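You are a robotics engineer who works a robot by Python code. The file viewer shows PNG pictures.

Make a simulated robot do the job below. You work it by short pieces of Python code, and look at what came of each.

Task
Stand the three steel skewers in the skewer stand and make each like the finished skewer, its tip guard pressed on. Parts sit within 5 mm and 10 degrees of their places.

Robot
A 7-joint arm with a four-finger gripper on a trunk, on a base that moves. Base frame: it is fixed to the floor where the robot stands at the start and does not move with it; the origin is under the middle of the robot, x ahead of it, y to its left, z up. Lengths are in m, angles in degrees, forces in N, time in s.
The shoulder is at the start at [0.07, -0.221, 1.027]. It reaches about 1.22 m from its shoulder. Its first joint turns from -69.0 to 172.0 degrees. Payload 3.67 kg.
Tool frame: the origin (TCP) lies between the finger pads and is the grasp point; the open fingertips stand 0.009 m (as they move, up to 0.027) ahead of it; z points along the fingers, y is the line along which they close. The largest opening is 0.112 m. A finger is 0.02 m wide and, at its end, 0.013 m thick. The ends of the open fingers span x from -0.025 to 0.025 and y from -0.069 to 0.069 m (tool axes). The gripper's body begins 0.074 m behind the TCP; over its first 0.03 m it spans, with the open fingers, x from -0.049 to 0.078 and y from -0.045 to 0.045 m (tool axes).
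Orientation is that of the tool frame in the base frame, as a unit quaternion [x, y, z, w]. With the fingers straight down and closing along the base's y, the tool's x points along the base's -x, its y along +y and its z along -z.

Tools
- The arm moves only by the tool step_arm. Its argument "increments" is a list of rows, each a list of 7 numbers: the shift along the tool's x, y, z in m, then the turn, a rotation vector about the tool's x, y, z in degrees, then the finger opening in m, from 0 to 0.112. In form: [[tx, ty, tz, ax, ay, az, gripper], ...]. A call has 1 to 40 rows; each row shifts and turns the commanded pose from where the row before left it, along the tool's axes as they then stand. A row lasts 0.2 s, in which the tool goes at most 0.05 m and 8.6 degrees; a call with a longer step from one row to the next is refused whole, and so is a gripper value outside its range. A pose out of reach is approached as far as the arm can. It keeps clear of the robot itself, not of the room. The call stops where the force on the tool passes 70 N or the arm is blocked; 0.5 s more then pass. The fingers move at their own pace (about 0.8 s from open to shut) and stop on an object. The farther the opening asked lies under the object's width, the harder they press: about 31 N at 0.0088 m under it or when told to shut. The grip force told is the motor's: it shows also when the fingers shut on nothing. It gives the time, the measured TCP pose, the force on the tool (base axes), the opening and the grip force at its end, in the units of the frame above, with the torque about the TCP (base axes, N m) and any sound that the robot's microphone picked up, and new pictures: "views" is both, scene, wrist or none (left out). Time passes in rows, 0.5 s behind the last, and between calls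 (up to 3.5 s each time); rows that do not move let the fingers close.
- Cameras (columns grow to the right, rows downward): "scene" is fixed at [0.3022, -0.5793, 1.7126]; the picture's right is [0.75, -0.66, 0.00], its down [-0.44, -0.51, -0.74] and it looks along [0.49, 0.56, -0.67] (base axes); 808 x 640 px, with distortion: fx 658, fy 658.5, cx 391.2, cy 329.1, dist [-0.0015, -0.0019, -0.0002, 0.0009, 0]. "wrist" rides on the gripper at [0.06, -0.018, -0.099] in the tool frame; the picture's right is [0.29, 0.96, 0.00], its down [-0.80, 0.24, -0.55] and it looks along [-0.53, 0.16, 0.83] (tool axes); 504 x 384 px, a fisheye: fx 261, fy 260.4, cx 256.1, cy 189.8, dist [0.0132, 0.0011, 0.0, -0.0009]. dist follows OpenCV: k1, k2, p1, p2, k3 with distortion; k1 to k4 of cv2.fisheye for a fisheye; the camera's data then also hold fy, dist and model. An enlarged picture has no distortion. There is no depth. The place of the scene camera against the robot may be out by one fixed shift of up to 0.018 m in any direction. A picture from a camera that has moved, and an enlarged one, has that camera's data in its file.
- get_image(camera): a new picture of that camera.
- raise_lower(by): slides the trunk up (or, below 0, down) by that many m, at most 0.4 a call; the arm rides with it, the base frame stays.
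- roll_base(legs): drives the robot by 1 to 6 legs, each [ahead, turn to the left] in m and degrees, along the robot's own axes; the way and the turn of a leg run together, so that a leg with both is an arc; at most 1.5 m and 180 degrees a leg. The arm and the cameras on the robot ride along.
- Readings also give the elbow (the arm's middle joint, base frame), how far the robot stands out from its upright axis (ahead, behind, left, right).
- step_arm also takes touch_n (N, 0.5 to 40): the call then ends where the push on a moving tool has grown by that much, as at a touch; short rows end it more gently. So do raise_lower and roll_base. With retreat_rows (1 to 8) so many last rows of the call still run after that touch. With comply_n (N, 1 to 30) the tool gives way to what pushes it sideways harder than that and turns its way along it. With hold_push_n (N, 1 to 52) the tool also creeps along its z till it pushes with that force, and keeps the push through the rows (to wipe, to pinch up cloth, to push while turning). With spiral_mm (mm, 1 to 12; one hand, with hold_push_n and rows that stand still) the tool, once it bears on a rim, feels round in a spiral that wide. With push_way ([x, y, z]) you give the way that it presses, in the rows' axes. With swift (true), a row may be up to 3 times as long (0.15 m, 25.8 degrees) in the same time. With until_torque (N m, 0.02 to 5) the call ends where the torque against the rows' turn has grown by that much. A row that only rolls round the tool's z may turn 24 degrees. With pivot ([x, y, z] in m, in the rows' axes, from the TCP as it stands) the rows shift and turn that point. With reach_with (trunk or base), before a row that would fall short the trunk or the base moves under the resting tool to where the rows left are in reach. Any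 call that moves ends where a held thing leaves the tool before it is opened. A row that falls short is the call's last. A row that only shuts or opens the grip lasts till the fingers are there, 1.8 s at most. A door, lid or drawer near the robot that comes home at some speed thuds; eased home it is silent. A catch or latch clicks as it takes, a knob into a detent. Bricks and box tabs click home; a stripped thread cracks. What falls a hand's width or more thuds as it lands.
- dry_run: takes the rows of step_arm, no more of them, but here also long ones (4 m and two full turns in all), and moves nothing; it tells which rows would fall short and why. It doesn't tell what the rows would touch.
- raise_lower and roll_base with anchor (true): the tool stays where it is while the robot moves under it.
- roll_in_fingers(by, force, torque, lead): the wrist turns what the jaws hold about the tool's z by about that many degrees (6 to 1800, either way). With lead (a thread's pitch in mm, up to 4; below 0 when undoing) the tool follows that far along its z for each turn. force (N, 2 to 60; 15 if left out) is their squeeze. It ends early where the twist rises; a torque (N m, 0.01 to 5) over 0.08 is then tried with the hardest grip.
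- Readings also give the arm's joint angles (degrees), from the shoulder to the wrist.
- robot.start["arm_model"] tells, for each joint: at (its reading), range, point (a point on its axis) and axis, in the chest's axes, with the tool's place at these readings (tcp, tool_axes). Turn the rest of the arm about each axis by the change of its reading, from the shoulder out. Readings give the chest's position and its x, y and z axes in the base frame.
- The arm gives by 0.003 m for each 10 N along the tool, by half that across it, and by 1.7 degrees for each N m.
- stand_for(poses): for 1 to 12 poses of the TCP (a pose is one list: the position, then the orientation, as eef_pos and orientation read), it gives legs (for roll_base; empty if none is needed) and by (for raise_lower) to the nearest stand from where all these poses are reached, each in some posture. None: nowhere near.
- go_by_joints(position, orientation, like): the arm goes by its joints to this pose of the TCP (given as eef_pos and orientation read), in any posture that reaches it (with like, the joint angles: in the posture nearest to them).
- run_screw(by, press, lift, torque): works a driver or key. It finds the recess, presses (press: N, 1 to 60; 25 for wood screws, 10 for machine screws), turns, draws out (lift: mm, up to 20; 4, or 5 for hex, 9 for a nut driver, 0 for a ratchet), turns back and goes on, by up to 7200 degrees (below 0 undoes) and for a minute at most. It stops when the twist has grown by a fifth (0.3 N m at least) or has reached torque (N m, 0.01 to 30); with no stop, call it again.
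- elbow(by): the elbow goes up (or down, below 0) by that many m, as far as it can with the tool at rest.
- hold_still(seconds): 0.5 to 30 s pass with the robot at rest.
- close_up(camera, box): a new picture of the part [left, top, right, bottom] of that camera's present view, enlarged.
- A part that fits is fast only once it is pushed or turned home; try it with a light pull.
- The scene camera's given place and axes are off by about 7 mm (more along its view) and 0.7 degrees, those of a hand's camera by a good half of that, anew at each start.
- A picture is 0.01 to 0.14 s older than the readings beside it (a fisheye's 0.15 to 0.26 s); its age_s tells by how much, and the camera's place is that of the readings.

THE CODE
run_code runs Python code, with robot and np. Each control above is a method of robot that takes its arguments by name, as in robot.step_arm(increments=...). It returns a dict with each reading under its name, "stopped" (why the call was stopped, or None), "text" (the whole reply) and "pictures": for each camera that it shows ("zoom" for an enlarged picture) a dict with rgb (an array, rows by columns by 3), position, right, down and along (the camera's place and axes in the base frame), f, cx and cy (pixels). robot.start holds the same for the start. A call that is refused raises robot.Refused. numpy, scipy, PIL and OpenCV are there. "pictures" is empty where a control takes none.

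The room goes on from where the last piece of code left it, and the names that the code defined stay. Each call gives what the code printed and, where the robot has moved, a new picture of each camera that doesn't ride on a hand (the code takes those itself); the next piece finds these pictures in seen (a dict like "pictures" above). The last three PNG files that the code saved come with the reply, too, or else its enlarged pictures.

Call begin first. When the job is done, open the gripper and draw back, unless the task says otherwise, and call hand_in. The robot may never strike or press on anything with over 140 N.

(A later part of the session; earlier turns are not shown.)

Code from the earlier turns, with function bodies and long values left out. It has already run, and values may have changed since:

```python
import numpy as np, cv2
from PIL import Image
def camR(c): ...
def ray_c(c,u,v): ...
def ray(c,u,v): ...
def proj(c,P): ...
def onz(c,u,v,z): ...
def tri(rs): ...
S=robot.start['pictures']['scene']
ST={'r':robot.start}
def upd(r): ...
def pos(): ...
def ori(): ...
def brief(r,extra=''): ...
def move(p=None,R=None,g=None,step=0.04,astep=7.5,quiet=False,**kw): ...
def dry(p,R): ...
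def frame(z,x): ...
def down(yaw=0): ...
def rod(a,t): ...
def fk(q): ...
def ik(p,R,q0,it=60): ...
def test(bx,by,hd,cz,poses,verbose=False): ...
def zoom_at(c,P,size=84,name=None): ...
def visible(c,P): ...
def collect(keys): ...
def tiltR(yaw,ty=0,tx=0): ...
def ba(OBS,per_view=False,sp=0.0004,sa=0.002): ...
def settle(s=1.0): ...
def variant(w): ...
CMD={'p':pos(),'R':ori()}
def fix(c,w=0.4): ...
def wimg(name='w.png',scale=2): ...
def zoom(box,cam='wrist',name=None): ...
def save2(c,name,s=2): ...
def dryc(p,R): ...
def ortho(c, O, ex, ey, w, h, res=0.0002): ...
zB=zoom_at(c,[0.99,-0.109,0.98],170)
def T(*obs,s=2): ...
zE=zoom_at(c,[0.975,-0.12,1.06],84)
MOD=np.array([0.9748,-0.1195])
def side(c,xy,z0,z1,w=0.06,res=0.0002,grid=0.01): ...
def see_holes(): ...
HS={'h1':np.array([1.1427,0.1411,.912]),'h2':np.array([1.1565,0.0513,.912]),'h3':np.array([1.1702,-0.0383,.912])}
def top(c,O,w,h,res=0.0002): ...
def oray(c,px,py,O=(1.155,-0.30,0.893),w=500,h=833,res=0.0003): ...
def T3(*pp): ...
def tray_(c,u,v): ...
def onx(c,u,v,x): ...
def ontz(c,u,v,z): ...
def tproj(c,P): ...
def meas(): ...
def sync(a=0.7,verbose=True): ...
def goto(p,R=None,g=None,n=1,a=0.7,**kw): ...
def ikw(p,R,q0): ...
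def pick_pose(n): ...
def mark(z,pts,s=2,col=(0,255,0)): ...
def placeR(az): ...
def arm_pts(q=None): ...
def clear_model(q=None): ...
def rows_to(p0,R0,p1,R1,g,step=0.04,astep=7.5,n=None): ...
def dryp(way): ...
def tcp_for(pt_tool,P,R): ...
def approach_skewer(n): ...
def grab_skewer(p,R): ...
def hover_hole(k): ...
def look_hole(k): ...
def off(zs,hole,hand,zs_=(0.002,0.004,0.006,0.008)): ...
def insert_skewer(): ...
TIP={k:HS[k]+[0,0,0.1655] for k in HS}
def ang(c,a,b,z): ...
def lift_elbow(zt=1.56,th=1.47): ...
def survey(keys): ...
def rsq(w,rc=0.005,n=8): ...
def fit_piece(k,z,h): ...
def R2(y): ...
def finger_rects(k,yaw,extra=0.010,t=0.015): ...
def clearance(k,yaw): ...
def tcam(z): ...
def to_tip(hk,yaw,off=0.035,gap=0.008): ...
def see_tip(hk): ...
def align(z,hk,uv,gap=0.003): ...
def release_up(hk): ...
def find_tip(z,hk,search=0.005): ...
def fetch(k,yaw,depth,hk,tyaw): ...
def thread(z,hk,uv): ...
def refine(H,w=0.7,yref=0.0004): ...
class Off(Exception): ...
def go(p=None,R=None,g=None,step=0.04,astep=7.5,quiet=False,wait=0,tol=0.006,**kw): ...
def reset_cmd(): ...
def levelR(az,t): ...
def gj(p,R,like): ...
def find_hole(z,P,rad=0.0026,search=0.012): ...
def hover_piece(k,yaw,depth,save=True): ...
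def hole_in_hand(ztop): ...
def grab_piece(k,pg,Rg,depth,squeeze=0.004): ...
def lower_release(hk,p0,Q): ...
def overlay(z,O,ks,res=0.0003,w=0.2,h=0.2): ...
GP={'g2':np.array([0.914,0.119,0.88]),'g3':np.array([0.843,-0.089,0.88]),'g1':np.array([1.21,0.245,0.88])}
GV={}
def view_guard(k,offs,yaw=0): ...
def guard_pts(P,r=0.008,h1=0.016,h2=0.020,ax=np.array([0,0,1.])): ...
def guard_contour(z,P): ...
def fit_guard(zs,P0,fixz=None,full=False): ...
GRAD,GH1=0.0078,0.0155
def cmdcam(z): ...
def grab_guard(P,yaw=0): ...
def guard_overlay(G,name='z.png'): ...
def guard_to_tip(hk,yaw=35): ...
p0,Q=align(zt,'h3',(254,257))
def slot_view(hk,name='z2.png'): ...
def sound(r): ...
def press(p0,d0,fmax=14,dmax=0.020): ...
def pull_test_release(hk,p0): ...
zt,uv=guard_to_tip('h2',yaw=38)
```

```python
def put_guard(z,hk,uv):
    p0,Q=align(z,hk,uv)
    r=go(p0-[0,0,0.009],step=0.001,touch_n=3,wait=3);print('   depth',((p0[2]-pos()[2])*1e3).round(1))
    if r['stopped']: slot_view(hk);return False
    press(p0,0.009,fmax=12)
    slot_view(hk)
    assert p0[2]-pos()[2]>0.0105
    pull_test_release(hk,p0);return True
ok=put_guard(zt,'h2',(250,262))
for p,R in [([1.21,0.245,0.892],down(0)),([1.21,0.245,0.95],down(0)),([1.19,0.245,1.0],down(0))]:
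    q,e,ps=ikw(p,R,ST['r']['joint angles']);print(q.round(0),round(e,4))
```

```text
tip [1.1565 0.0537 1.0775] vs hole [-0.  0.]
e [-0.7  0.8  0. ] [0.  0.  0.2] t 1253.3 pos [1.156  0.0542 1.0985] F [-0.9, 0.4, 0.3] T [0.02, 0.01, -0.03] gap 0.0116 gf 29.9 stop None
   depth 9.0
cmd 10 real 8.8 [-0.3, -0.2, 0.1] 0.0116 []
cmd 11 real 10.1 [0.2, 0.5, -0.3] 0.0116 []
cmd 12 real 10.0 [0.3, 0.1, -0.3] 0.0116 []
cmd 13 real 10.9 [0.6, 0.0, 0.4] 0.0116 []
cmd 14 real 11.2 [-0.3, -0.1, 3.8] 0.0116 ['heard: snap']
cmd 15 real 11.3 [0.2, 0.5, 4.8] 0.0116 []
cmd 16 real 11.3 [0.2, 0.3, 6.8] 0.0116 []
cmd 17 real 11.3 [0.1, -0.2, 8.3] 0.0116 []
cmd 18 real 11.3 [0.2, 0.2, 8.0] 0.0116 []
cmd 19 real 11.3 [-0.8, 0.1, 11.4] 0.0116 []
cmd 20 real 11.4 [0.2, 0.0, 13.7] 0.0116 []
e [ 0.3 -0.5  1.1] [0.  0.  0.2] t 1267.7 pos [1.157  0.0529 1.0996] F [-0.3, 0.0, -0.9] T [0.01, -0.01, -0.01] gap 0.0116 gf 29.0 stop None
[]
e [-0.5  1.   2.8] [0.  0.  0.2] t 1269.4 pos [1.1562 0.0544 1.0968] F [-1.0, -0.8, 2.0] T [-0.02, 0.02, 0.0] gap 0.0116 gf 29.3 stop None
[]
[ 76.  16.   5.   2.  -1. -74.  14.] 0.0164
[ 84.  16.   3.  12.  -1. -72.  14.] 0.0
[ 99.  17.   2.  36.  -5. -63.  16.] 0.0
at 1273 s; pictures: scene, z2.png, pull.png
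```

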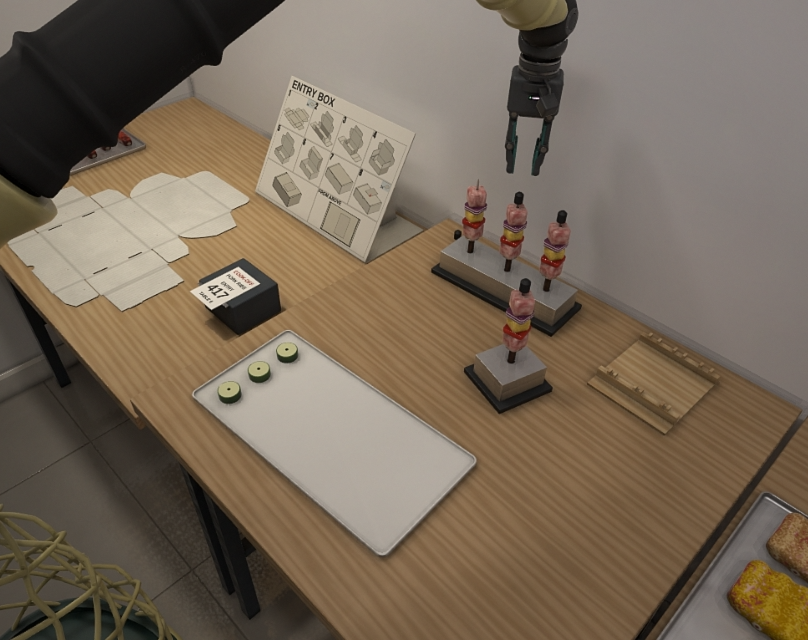

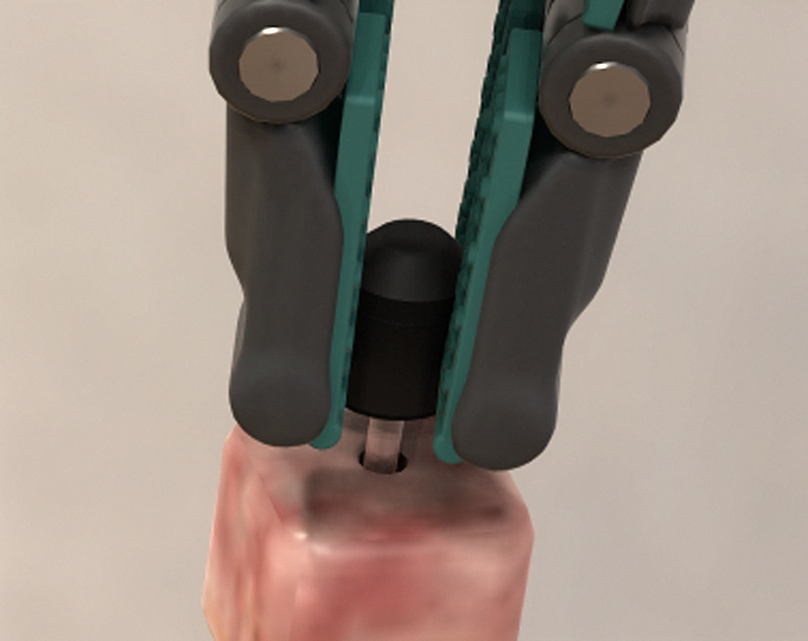

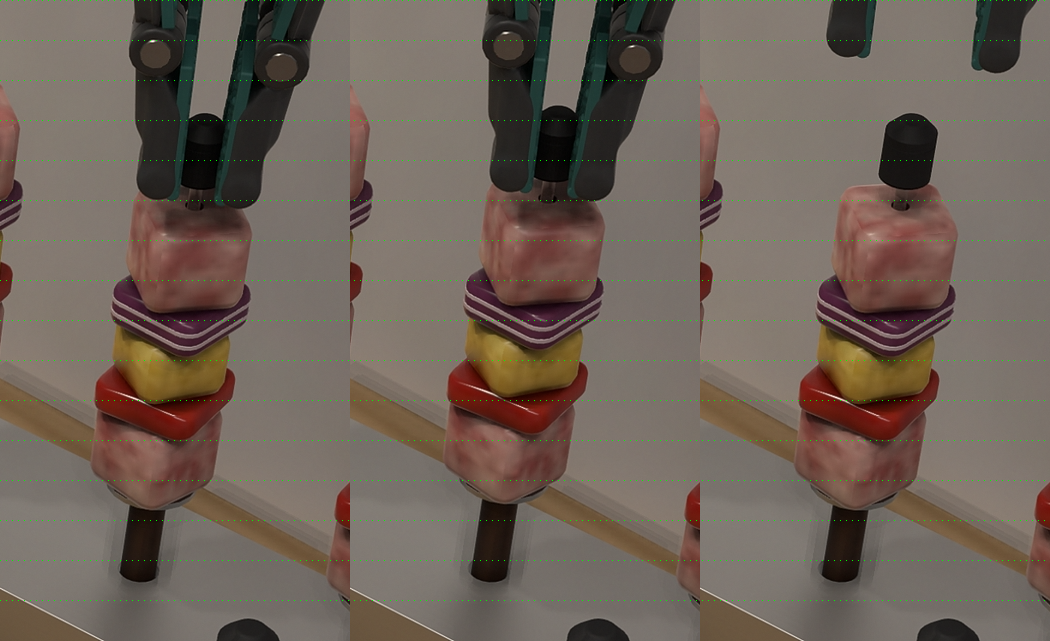

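```python
Rt=tiltR(0,-15)
go([1.12,0.25,1.17],Rt,g=0.04,quiet=True)
r=upd(robot.raise_lower(by=-0.08));reset_cmd();print(pos(),r['chest position'])
GV['g1']=[]
for p in ([1.14,0.26,1.04],[1.17,0.255,0.97]):
    r=go(p,Rt,step=0.02,wait=5);c=sync(0.7);print(r['joint angles'],r['elbow'])
    GV['g1'].append(zoom_at(c,[1.215,0.245,0.872],70))
c=wimg()
Image.fromarray(np.hstack([z['rgb'] for z in GV['g1']])).save('z.png')
x=fit_guard(GV['g1'],np.array([1.215,0.245,0.862]),fixz=0.862)
zs=zoom([400,130,560,258],'scene','z2.png')
```

```text
[1.1185 0.2524 1.0908] [0.0839, 0.1693, 1.2924]
e [-0.2 -1.1  0. ] [ 0.1 -0.1  0.1] t 1280.4 pos [1.1398 0.2589 1.04  ] F [-0.5, -0.4, -0.8] T [0.04, -0.02, -0.01] gap 0.0395 gf 0.0 stop None
sync [ 0.  -1.   0.2] [ 0.1  -0.09  0.18]
[121.2, 9.8, -9.2, 69.6, -2.4, -36.7, 18.7] [0.6978, 0.156, 1.5277]
e [-0.6 -0.8  1.5] [ 0.1 -0.1 -0.5] t 1282.9 pos [1.1694 0.2542 0.9715] F [-1.0, 0.2, 0.4] T [-0.04, 0.01, -0.02] gap 0.0395 gf 0.1 stop None
sync [-0.6 -0.3  1.2] [ 0.06 -0.06 -0.39]
[113.0, 11.4, -8.2, 61.6, -1.9, -36.4, 18.3] [0.7265, 0.1607, 1.4568]
guard [1.213  0.2434 0.862  0.0078 0.0155] rms px 9.8
at 1283 s; pictures: scene, w.png, z.png, z2.png
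```

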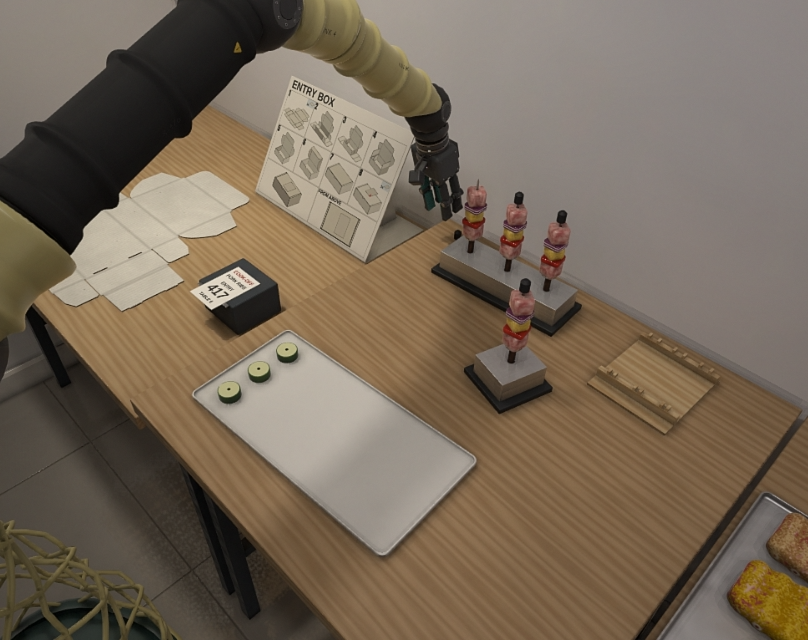

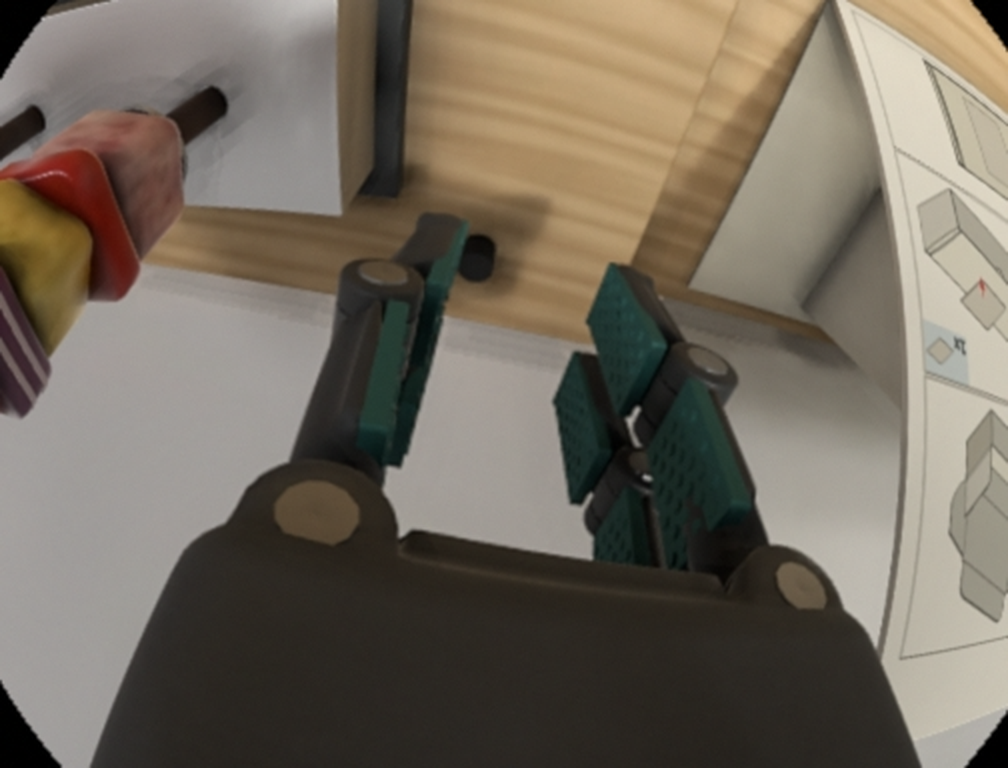

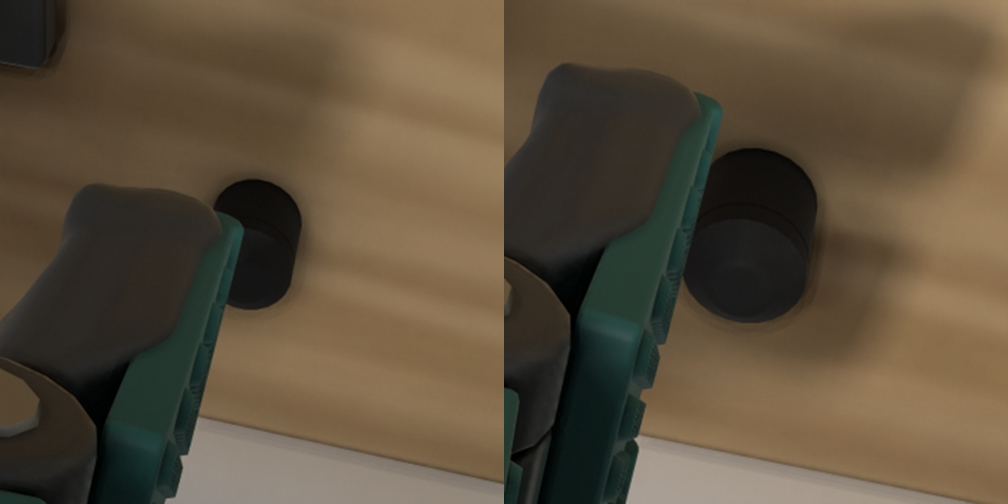

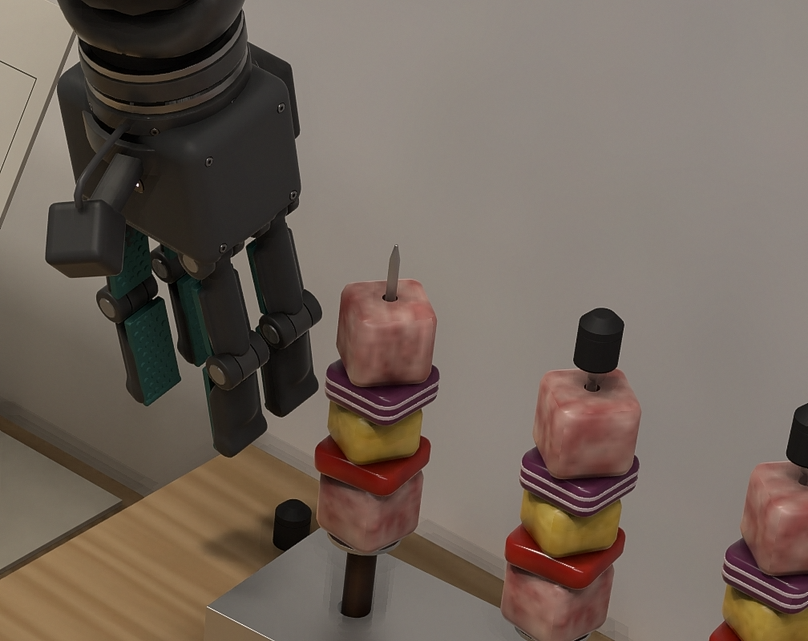

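```python
print('table back edge',onz(c,225,158,0.861),onz(c,290,170,0.861))
G1=np.array([1.213,0.243,0.862])
R6=tiltR(0,-6)
pg=np.array([G1[0],G1[1],0.874])-R6.apply([-0.015,0.0003,0.0205]);print(pg,'lowest corner',(pg+R6.apply([0.025,0,0.0265]))[2],'rear box',(pg+R6.apply([-0.049,0,-0.074]))[0])
go([1.175,0.244,0.96],R6,step=0.01,astep=3,quiet=True)
r=go(pg+[0,0,0.03],R6,step=0.005,touch_n=3,wait=5);assert not r['stopped'];print(r['joint angles'])
c=sync(0.8);z=cmdcam(zoom_at(c,G1+[0,0,0.012],60));x=fit_guard([z],G1,fixz=0.862)
hull=cv2.convexHull(proj(z,guard_pts(x[:3],GRAD,GH1)).astype(np.float32))[:,0]
Image.fromarray(mark(z,hull)).save('z.png')
zs=zoom([400,130,560,258],'scene','z2.png')
```

```text
table back edge [1.2588 0.2384 0.861 ] [1.2525 0.307  0.861 ]
[1.1959 0.2427 0.8928] lowest corner 0.8638517300970842 rear box 1.236935804663728
e [ 0.6 -0.6  0.2] [ 0.1 -0.1  0.2] t 1287.1 pos [1.1965 0.2421 0.923 ] F [-0.2, -0.6, 0.9] T [-0.03, 0.0, 0.01] gap 0.0395 gf 0.0 stop None
[102.0, 15.0, -4.4, 42.9, -0.3, -52.8, 14.4]
sync [ 1. -0. -0.] [ 0.11 -0.06  0.24]
guard [1.2142 0.2435 0.862  0.0078 0.0155] rms px 1.72
at 1287 s; pictures: scene, z.png, z2.png
```

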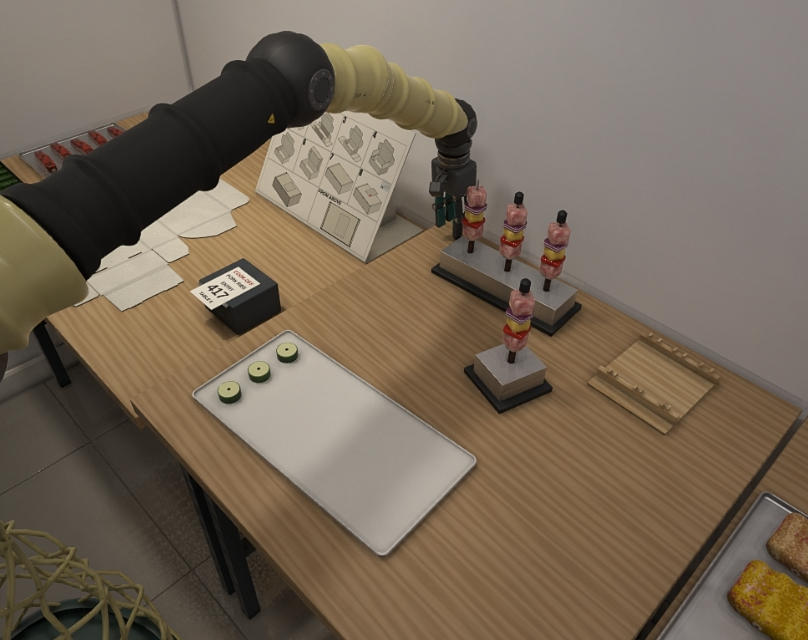

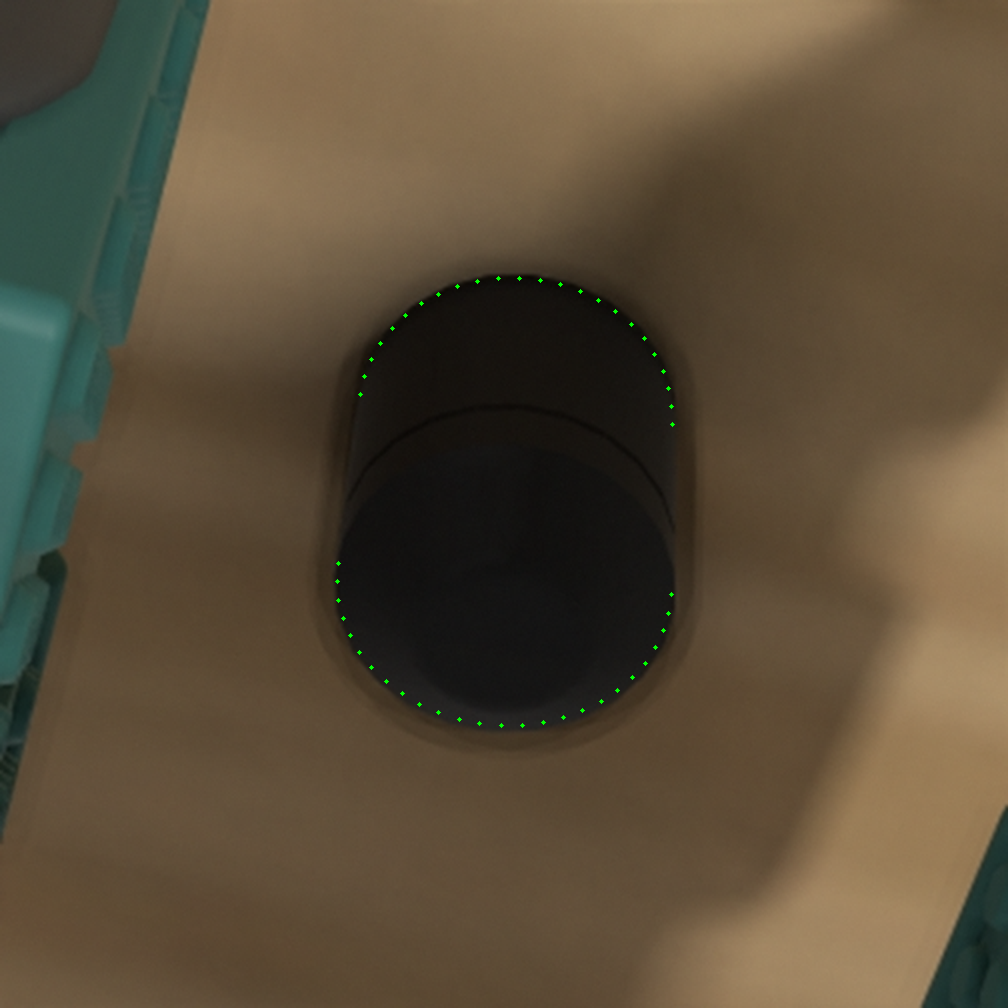

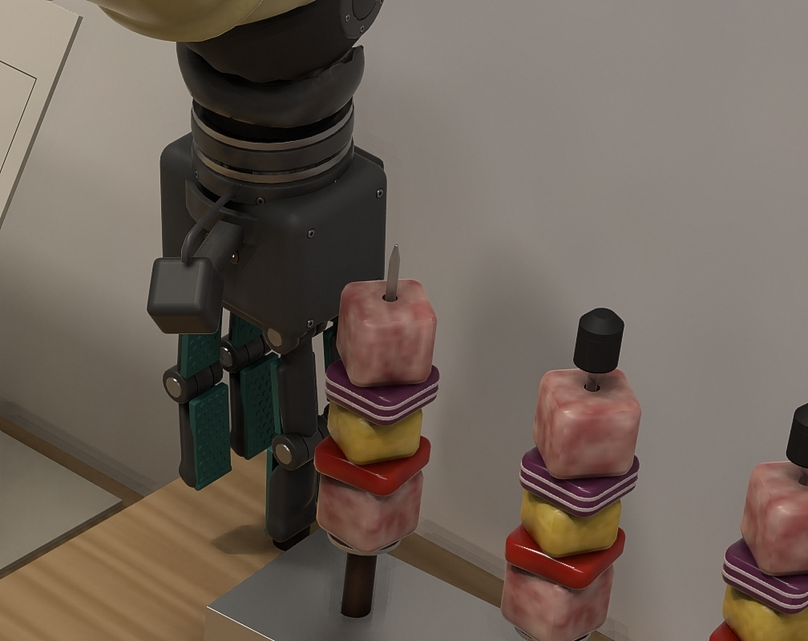

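```python
pg=np.array([x[0],x[1],0.8748])-R6.apply([-0.015,0.0003,0.0205])
go(g=0.028,wait=3,quiet=True)
r=go(pg,R6,step=0.003,touch_n=3,wait=2);assert not r['stopped']
go(g=0.020,wait=2,quiet=True);r=go(g=0.011,wait=4);assert r['finger_gap']>0.0135
r=go(pg+[0,0,0.012],step=0.003,wait=1,quiet=True)
r=go(pg+[-0.03,0.015,0.014],step=0.005,wait=2);assert r['finger_gap']>0.0135
zw=zoom([200,120,310,230]);save2(zw,'z.png')
pd=np.array([1.02,0.245,pg[2]])
r=go([1.02,0.26,pg[2]+0.014],step=0.02,quiet=True)
r=goto(pd+[0,0,0.008],step=0.01)
r=go(pd-[0,0,0.003],step=0.001,touch_n=2,wait=1)
zs=zoom([350,220,450,300],'scene','z2.png')
```

```text
e [-0.8  1.7 -1.1] [ 0.1  0.2 -0.3] t 1290.9 pos [1.1963 0.2449 0.8925] F [-0.5, 0.6, -0.1] T [-0.01, -0.01, -0.01] gap 0.0276 gf 0.0 stop None
e [-0.6  0.6  0.4] [ 0.   0.3 -0.2] t 1293.3 pos [1.1965 0.2438 0.894 ] F [0.3, 0.2, 0.2] T [0.05, 0.0, 0.01] gap 0.0162 gf 14.1 stop None
e [ 0.3  0.2 -1.2] [ 0.1  0.2 -0.2] t 1296.6 pos [1.1674 0.2584 0.9064] F [-0.1, -0.5, -0.4] T [-0.02, 0.01, 0.02] gap 0.0162 gf 13.8 stop None
sync [-0.4  0.9 -0.7] [ 0.08  0.11 -0.27]
 t 1301.9 pos [1.0195 0.2461 0.9007] F [0.4, 0.6, 0.0] T [0.03, 0.01, 0.01] gap 0.0162 gf 13.6 stop None
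e [ 0.  -0.1  1.6] [-0.1  0.  -0. ] t 1304.7 pos [1.02   0.2449 0.8922] F [-0.4, 0.0, -0.2] T [0.02, 0.02, -0.03] gap 0.0162 gf 13.4 stop stopped in row 11: the force on the tool changed by as much as was asked; the commanded pose now lies on the row's line, as far along as the tool got
at 1305 s; pictures: scene, z.png, z2.png
```

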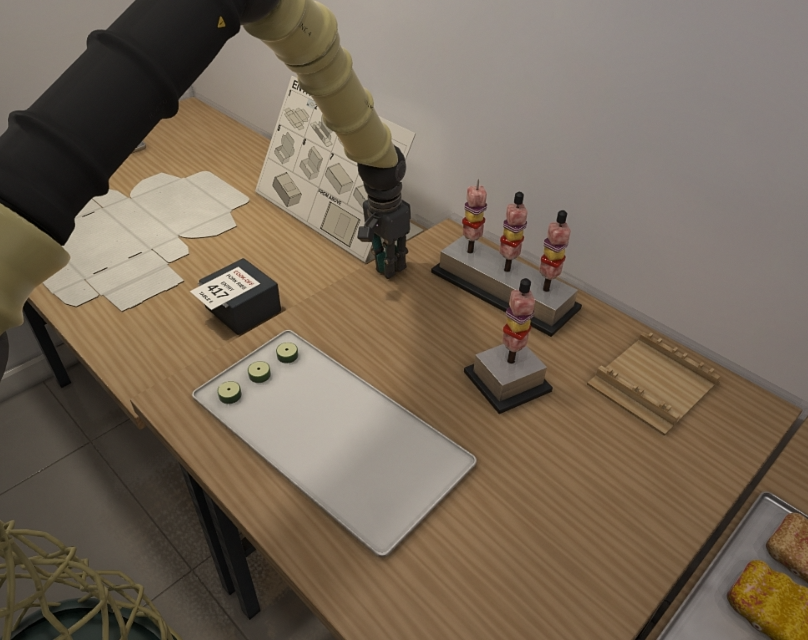

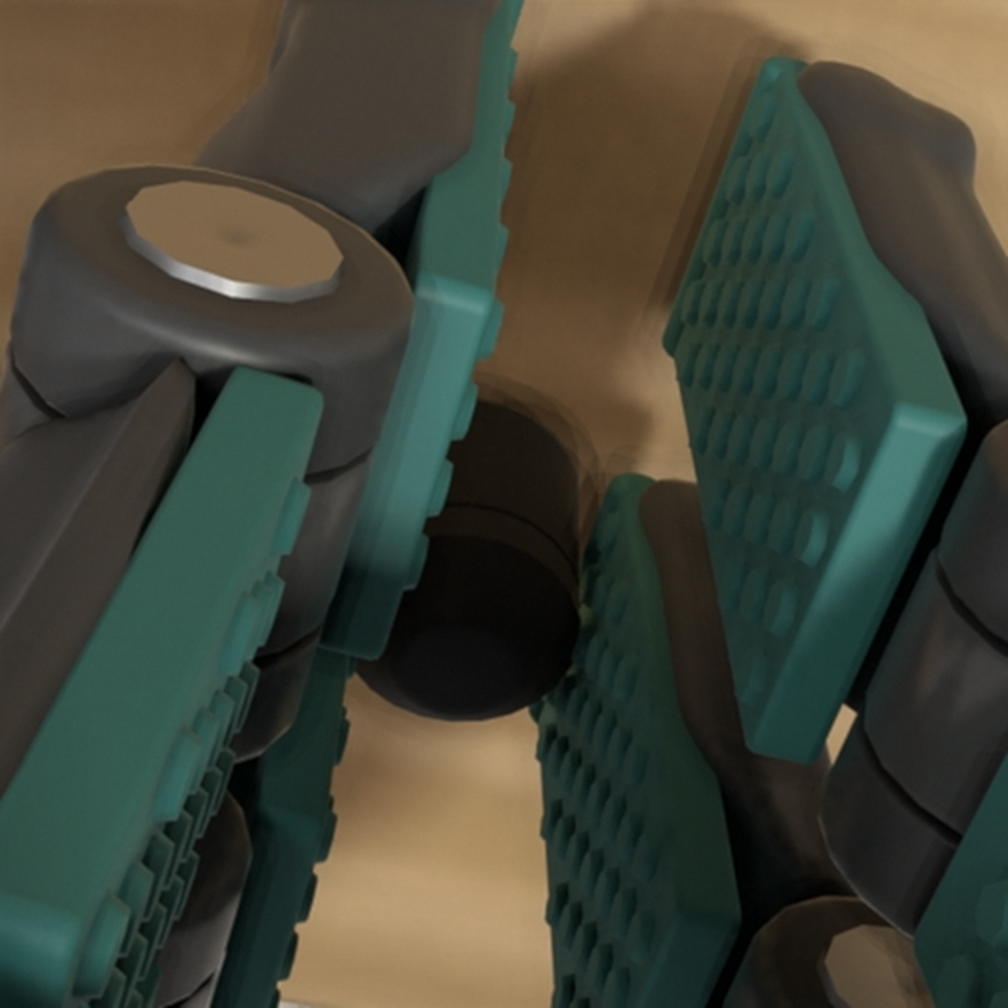

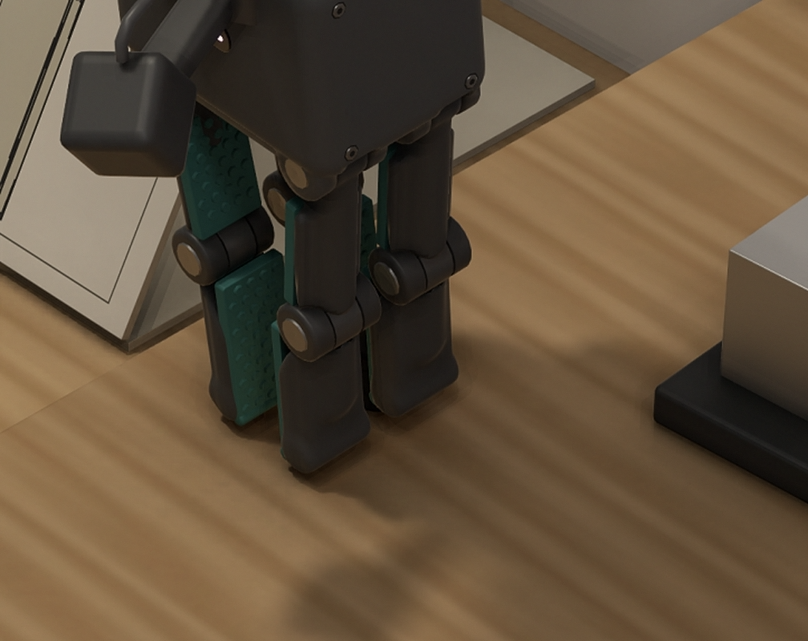

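```python
Gn=CMD['p']+R6.apply([-0.015,0.0003,0.0205]);Gn[2]=0.862;print(Gn)
go(g=0.032,wait=4,quiet=True)
go(CMD['p']+[0,0,0.04],step=0.006,quiet=True)
go([Gn[0],Gn[1],0.94],down(0),step=0.01,astep=3,wait=5,quiet=True);c=sync(0.8)
z=cmdcam(zoom_at(c,Gn+[0,0,0.012],60));x=fit_guard([z],Gn,fixz=0.862);assert np.linalg.norm(x[:2]-Gn[:2])<0.004
grab_guard(np.array([x[0],x[1],0.862]))
assert 0.010<ST['r']['finger_gap']<0.014
zg=guard_overlay([0,0.0004,0.030])
go([CMD['p'][0],CMD['p'][1],1.16],quiet=True)
go([1.10,0.17,1.16],down(40),quiet=True)
go([1.165,0.16,1.16],down(40),quiet=True)
zt,uv=guard_to_tip('h1',yaw=40)
```

```text
[1.0371 0.2452 0.862 ]
sync [-0.4 -0.2  0.3] [-0.14 -0.38  0.01]
guard [1.0366 0.2443 0.862  0.0078 0.0155] rms px 0.51
sync [0.1 0.6 1. ] [ 0.26 -0.02  0.01]
guard [1.037  0.2449 0.862  0.0078 0.0155] rms px 0.98
e [ 0.1  0.1 -1.8] [-0.1  0.5  0. ] t 1313.2 pos [1.0369 0.2444 0.8902] F [-0.2, -0.3, 0.2] T [0.01, 0.02, 0.02] gap 0.032 gf 0.1 stop None
e [ 0.2  0.2 -1.8] [-0.1  0.5  0. ] t 1315.4 pos [1.037  0.2445 0.8902] F [0.3, 0.3, 0.5] T [0.01, -0.04, -0.01] gap 0.012 gf 2.7 stop None
e [-0.8 -0.4 -1.1] [-0.1  0.2 -0.1] t 1317.4 pos [1.036  0.2439 0.8909] F [0.3, 0.6, 0.3] T [0.02, 0.0, -0.01] gap 0.0113 gf 28.0 stop None
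e [ 0.7 -0.3 -1.7] [-0.2  0.3 -0.1] t 1319.5 pos [1.0375 0.244  0.9203] F [-0.1, 0.5, 0.2] T [-0.02, 0.0, 0.03] gap 0.0113 gf 28.2 stop None
sync [ 1.3 -0.4 -2.1] [-0.17  0.25  0.03]
[120.6, 22.9, -0.1, 53.7, -12.3, -65.3, -25.0] [0.7315, 0.0518, 1.5043]
expected px [[249.4697 269.9854]]
tip found (248, 266) 30.7
at 1329 s; pictures: scene, z2.png, z.png, tip.png
```

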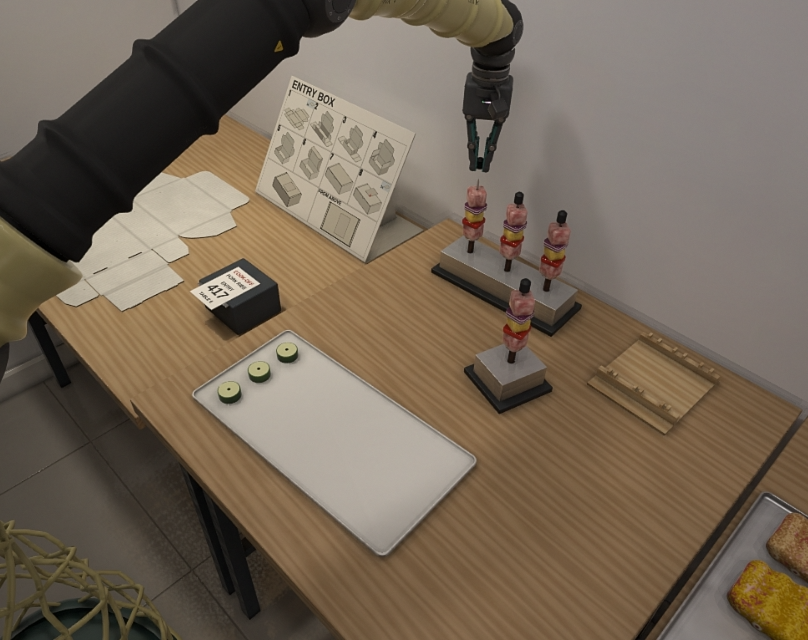

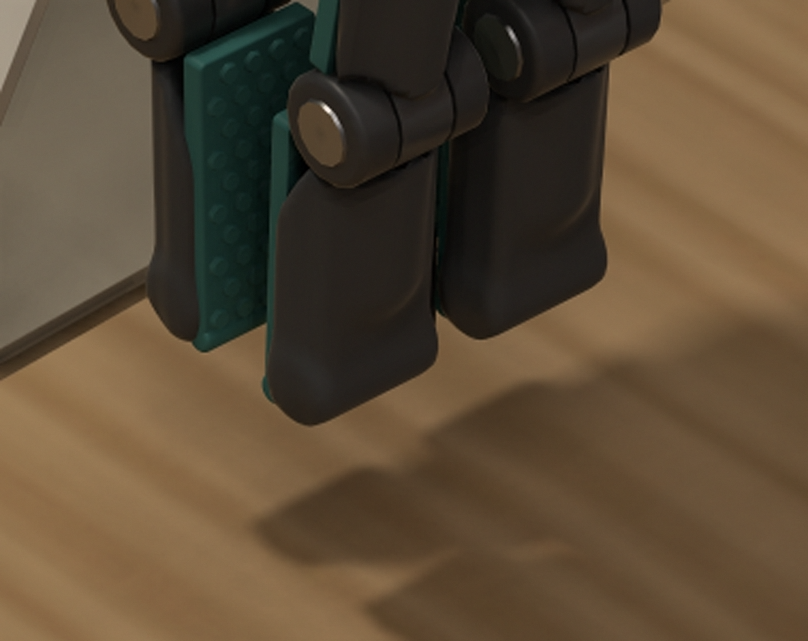

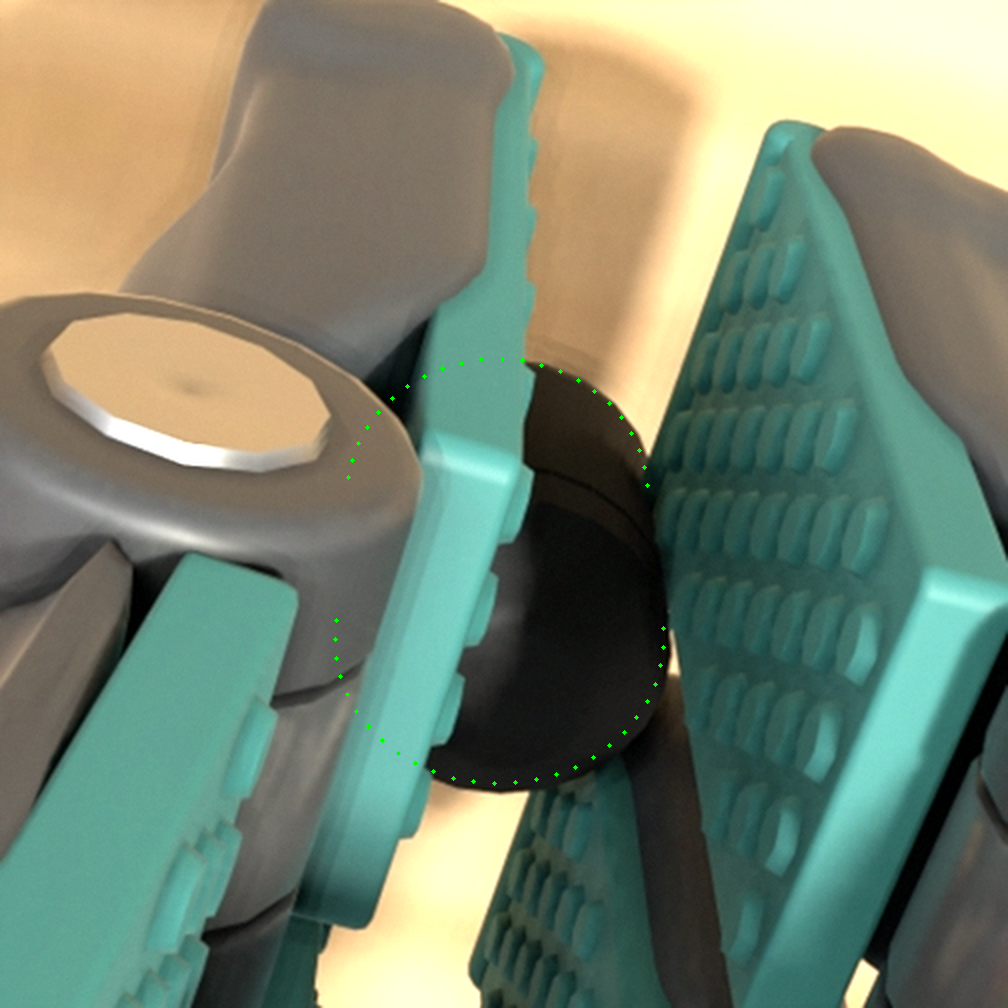

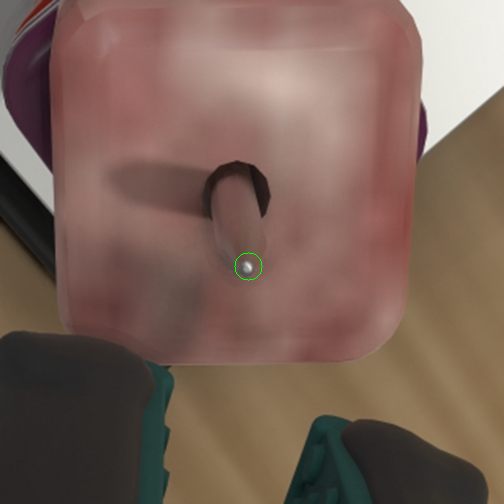

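```python
ok=put_guard(zt,'h1',(247,268));print(ok)
```

```text
tip [1.1449 0.1423 1.0775] vs hole [ 0.1 -0.2]
e [ 0.2  0.1 -0.4] [ 0.2  0.2 -0. ] t 1334.7 pos [1.1453 0.1421 1.0981] F [0.7, -0.3, 0.4] T [-0.02, -0.05, 0.01] gap 0.0113 gf 28.5 stop None
   depth 9.4
cmd 10 real 11.8 [0.0, 0.7, 0.2] 0.0113 []
cmd 11 real 11.6 [-0.2, -0.4, -0.1] 0.0113 ['heard: snap']
cmd 12 real 11.6 [0.0, -0.7, 1.8] 0.0113 []
cmd 13 real 11.6 [0.2, -0.7, 3.3] 0.0113 []
cmd 14 real 11.6 [0.3, -0.4, 4.9] 0.0113 []
cmd 15 real 11.7 [0.1, -0.6, 7.0] 0.0113 []
cmd 16 real 11.7 [-0.2, 0.0, 8.8] 0.0113 []
cmd 17 real 11.7 [0.1, 0.0, 9.5] 0.0113 []
cmd 18 real 10.9 [-0.5, -0.3, 11.0] 0.0113 []
cmd 19 real 10.9 [-0.3, -0.5, 12.8] 0.0113 []
e [0.7 0.7 0. ] [ 0.2  0.1 -0.1] t 1348.9 pos [1.1458 0.1427 1.0985] F [-0.3, 0.7, -0.8] T [-0.03, 0.03, 0.01] gap 0.0113 gf 27.5 stop None
[]
e [ 0.2 -0.4  2.7] [ 0.1 -0.1 -0.1] t 1350.6 pos [1.1453 0.1416 1.0967] F [-0.7, -0.2, 3.0] T [0.0, 0.01, 0.0] gap 0.0113 gf 28.0 stop None
[]
True
at 1355 s; pictures: scene, z2.png, pull.png
```

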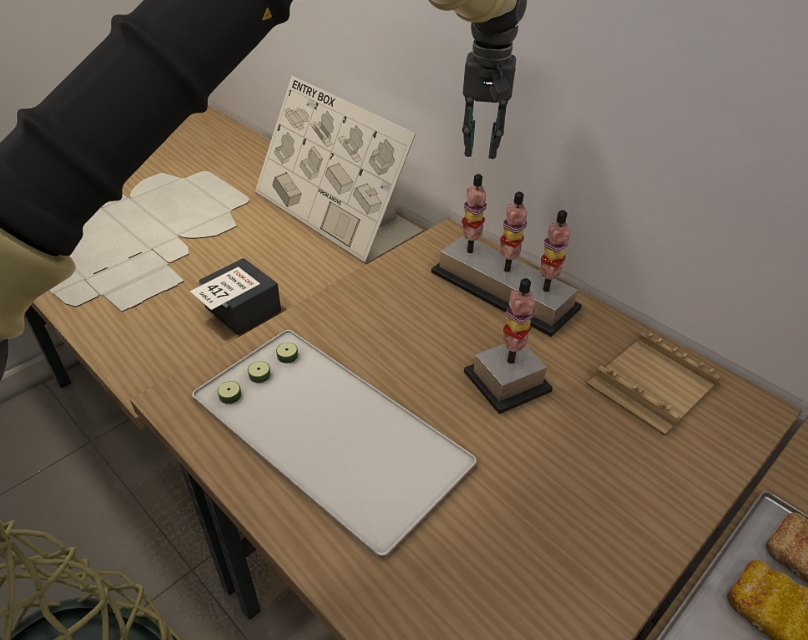

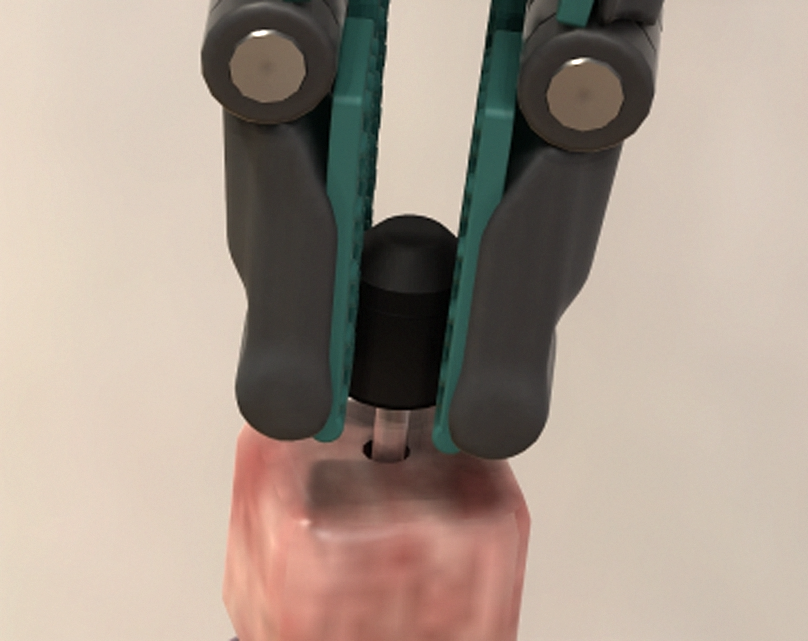

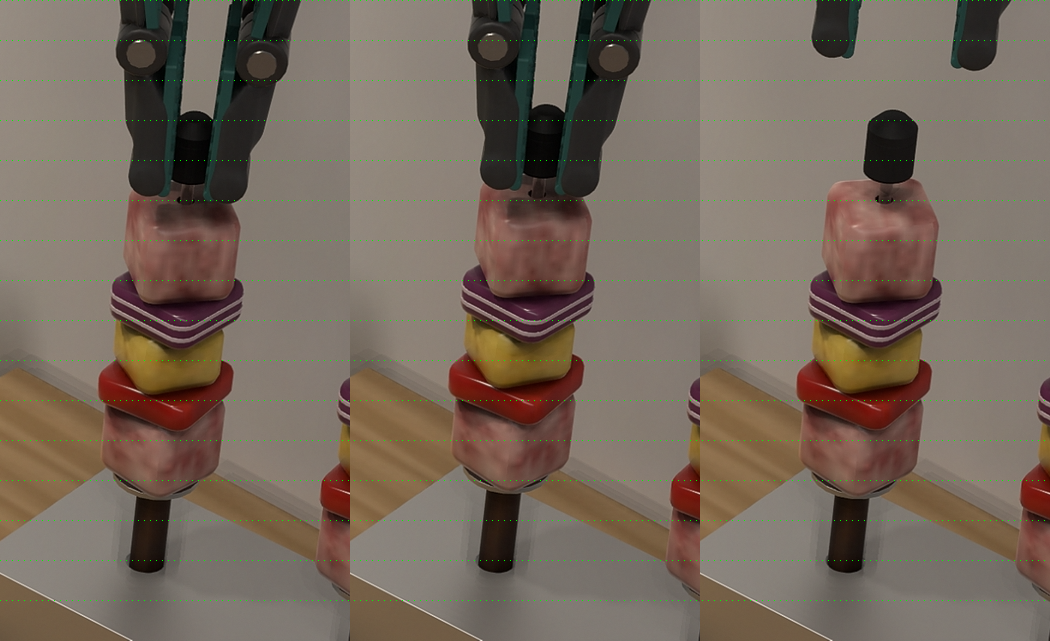

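```python
go([1.02,0.13,1.18],down(0),g=0.07,quiet=True)
FV={}
for k,p,yaw in [('h1',[1.04,0.15,1.065],0),('h2',[1.055,0.06,1.065],0),('h3',[1.075,0.005,1.065],-20)]:
    r=go(p,tiltR(yaw,-45),step=0.025,astep=6,wait=5,quiet=True);c=sync(0.7);print(r['joint angles'],r['elbow'],round(clear_model(),3))
    FV[k]=[zoom_at(c,[*HS[k][:2],zz],110) for zz in (0.955,1.04)]
def both(zs,xy):
    a,b_=[side(z,xy,0.90,1.10) for z in zs];m=(cv2.erode(b_.max(2),np.ones((5,5)))>8)[...,None];return np.where(m,b_,a)
Image.fromarray(np.hstack([both([zB,zE],MOD)]+[both(FV[k],HS[k][:2]) for k in ('h1','h2','h3')])).save('s.png')
```

```text
sync [1.  0.4 0.4] [-0.14  0.21  0.12]
[133.1, 1.8, -21.0, 108.1, -1.3, 16.6, 20.8] [0.6175, 0.1883, 1.6247] 0.271
sync [-1.6 -0.1 -1. ] [ 0.23 -0.26  0.1 ]
[135.3, 11.7, -23.4, 108.1, -8.1, 18.6, 17.3] [0.6457, 0.0973, 1.6264] 0.184
sync [-0.8 -0.4  0.3] [ 0.24 -0.06 -0.23]
[128.9, 3.4, -31.6, 103.4, 8.5, 10.3, 25.8] [0.6495, 0.1813, 1.5949] 0.154
at 1366 s; pictures: scene, s.png
```

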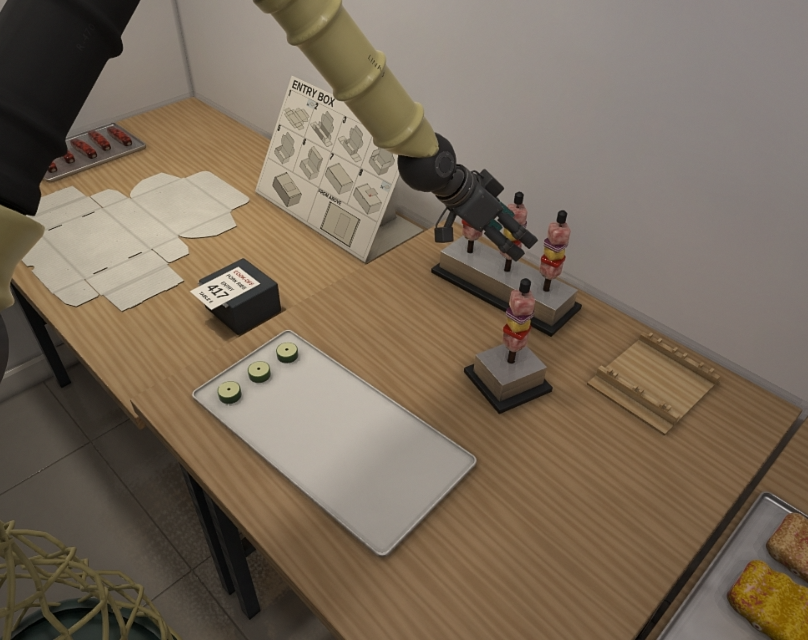

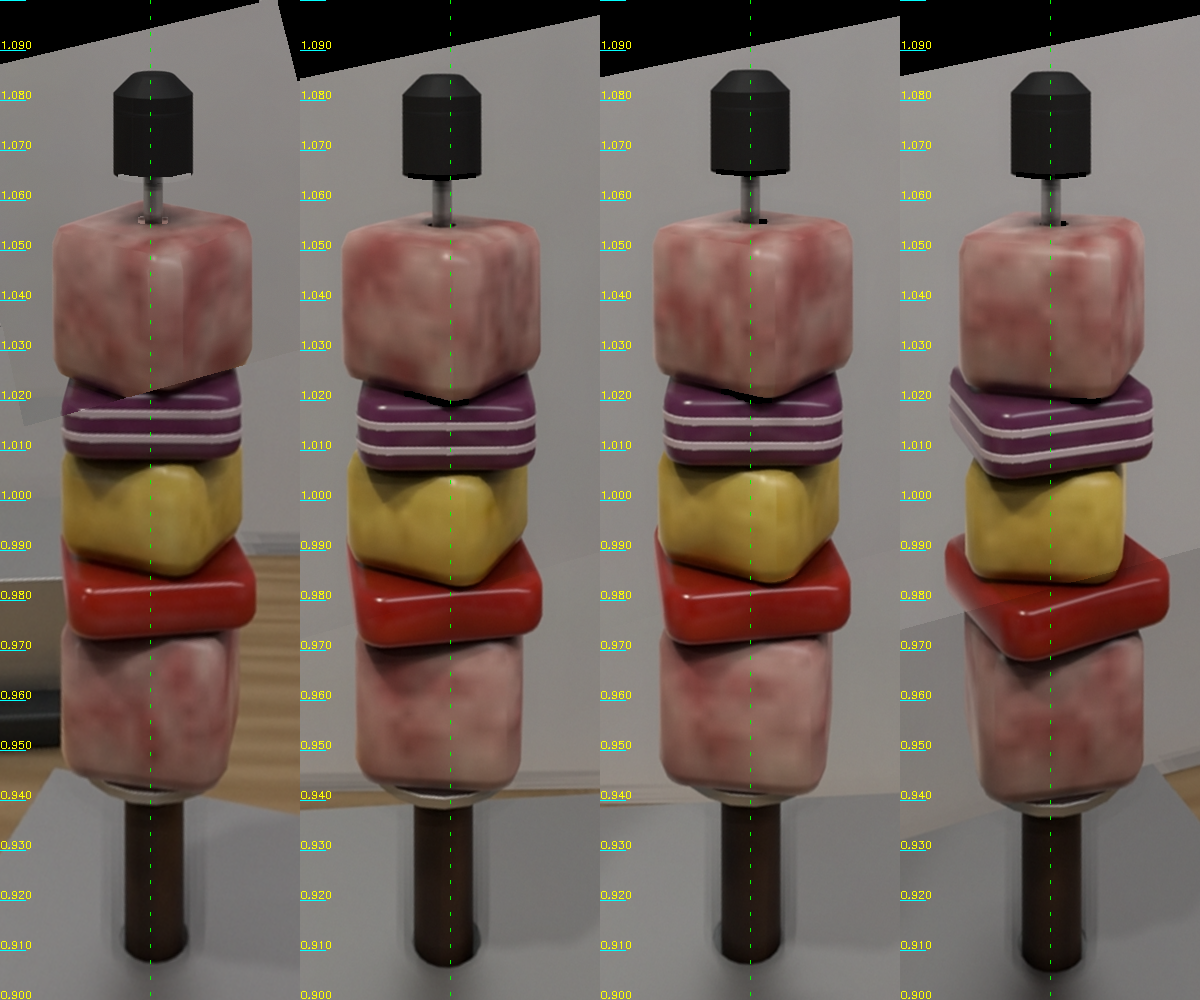

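```python
go([1.0,0.06,1.2],tiltR(0,-30),step=0.025,astep=6,quiet=True)
r=go([0.78,0.12,1.2],down(0),g=0.112,wait=4);print(r['joint angles'])
settle(2)
s_now=robot.get_image(camera='scene')['pictures']['scene']
Image.fromarray(((S['rgb'].astype(float)+s_now['rgb'])/2).astype(np.uint8)[60:600,160:760]).resize((1200,1080),Image.LANCZOS).save('z.png')
z=zoom([420,160,620,420],'scene','z2.png')
```

```text
e [-0.5  0.7 -0.4] [-0.5  0.1  0.2] t 1371.5 pos [0.7795 0.1207 1.1996] F [-0.1, 0.7, 0.2] T [0.01, -0.02, -0.03] gap 0.1121 gf 0.1 stop None
[161.9, 7.5, -16.1, 121.6, -3.6, -39.2, 14.9]
at 1374 s; pictures: scene, z.png, z2.png
```

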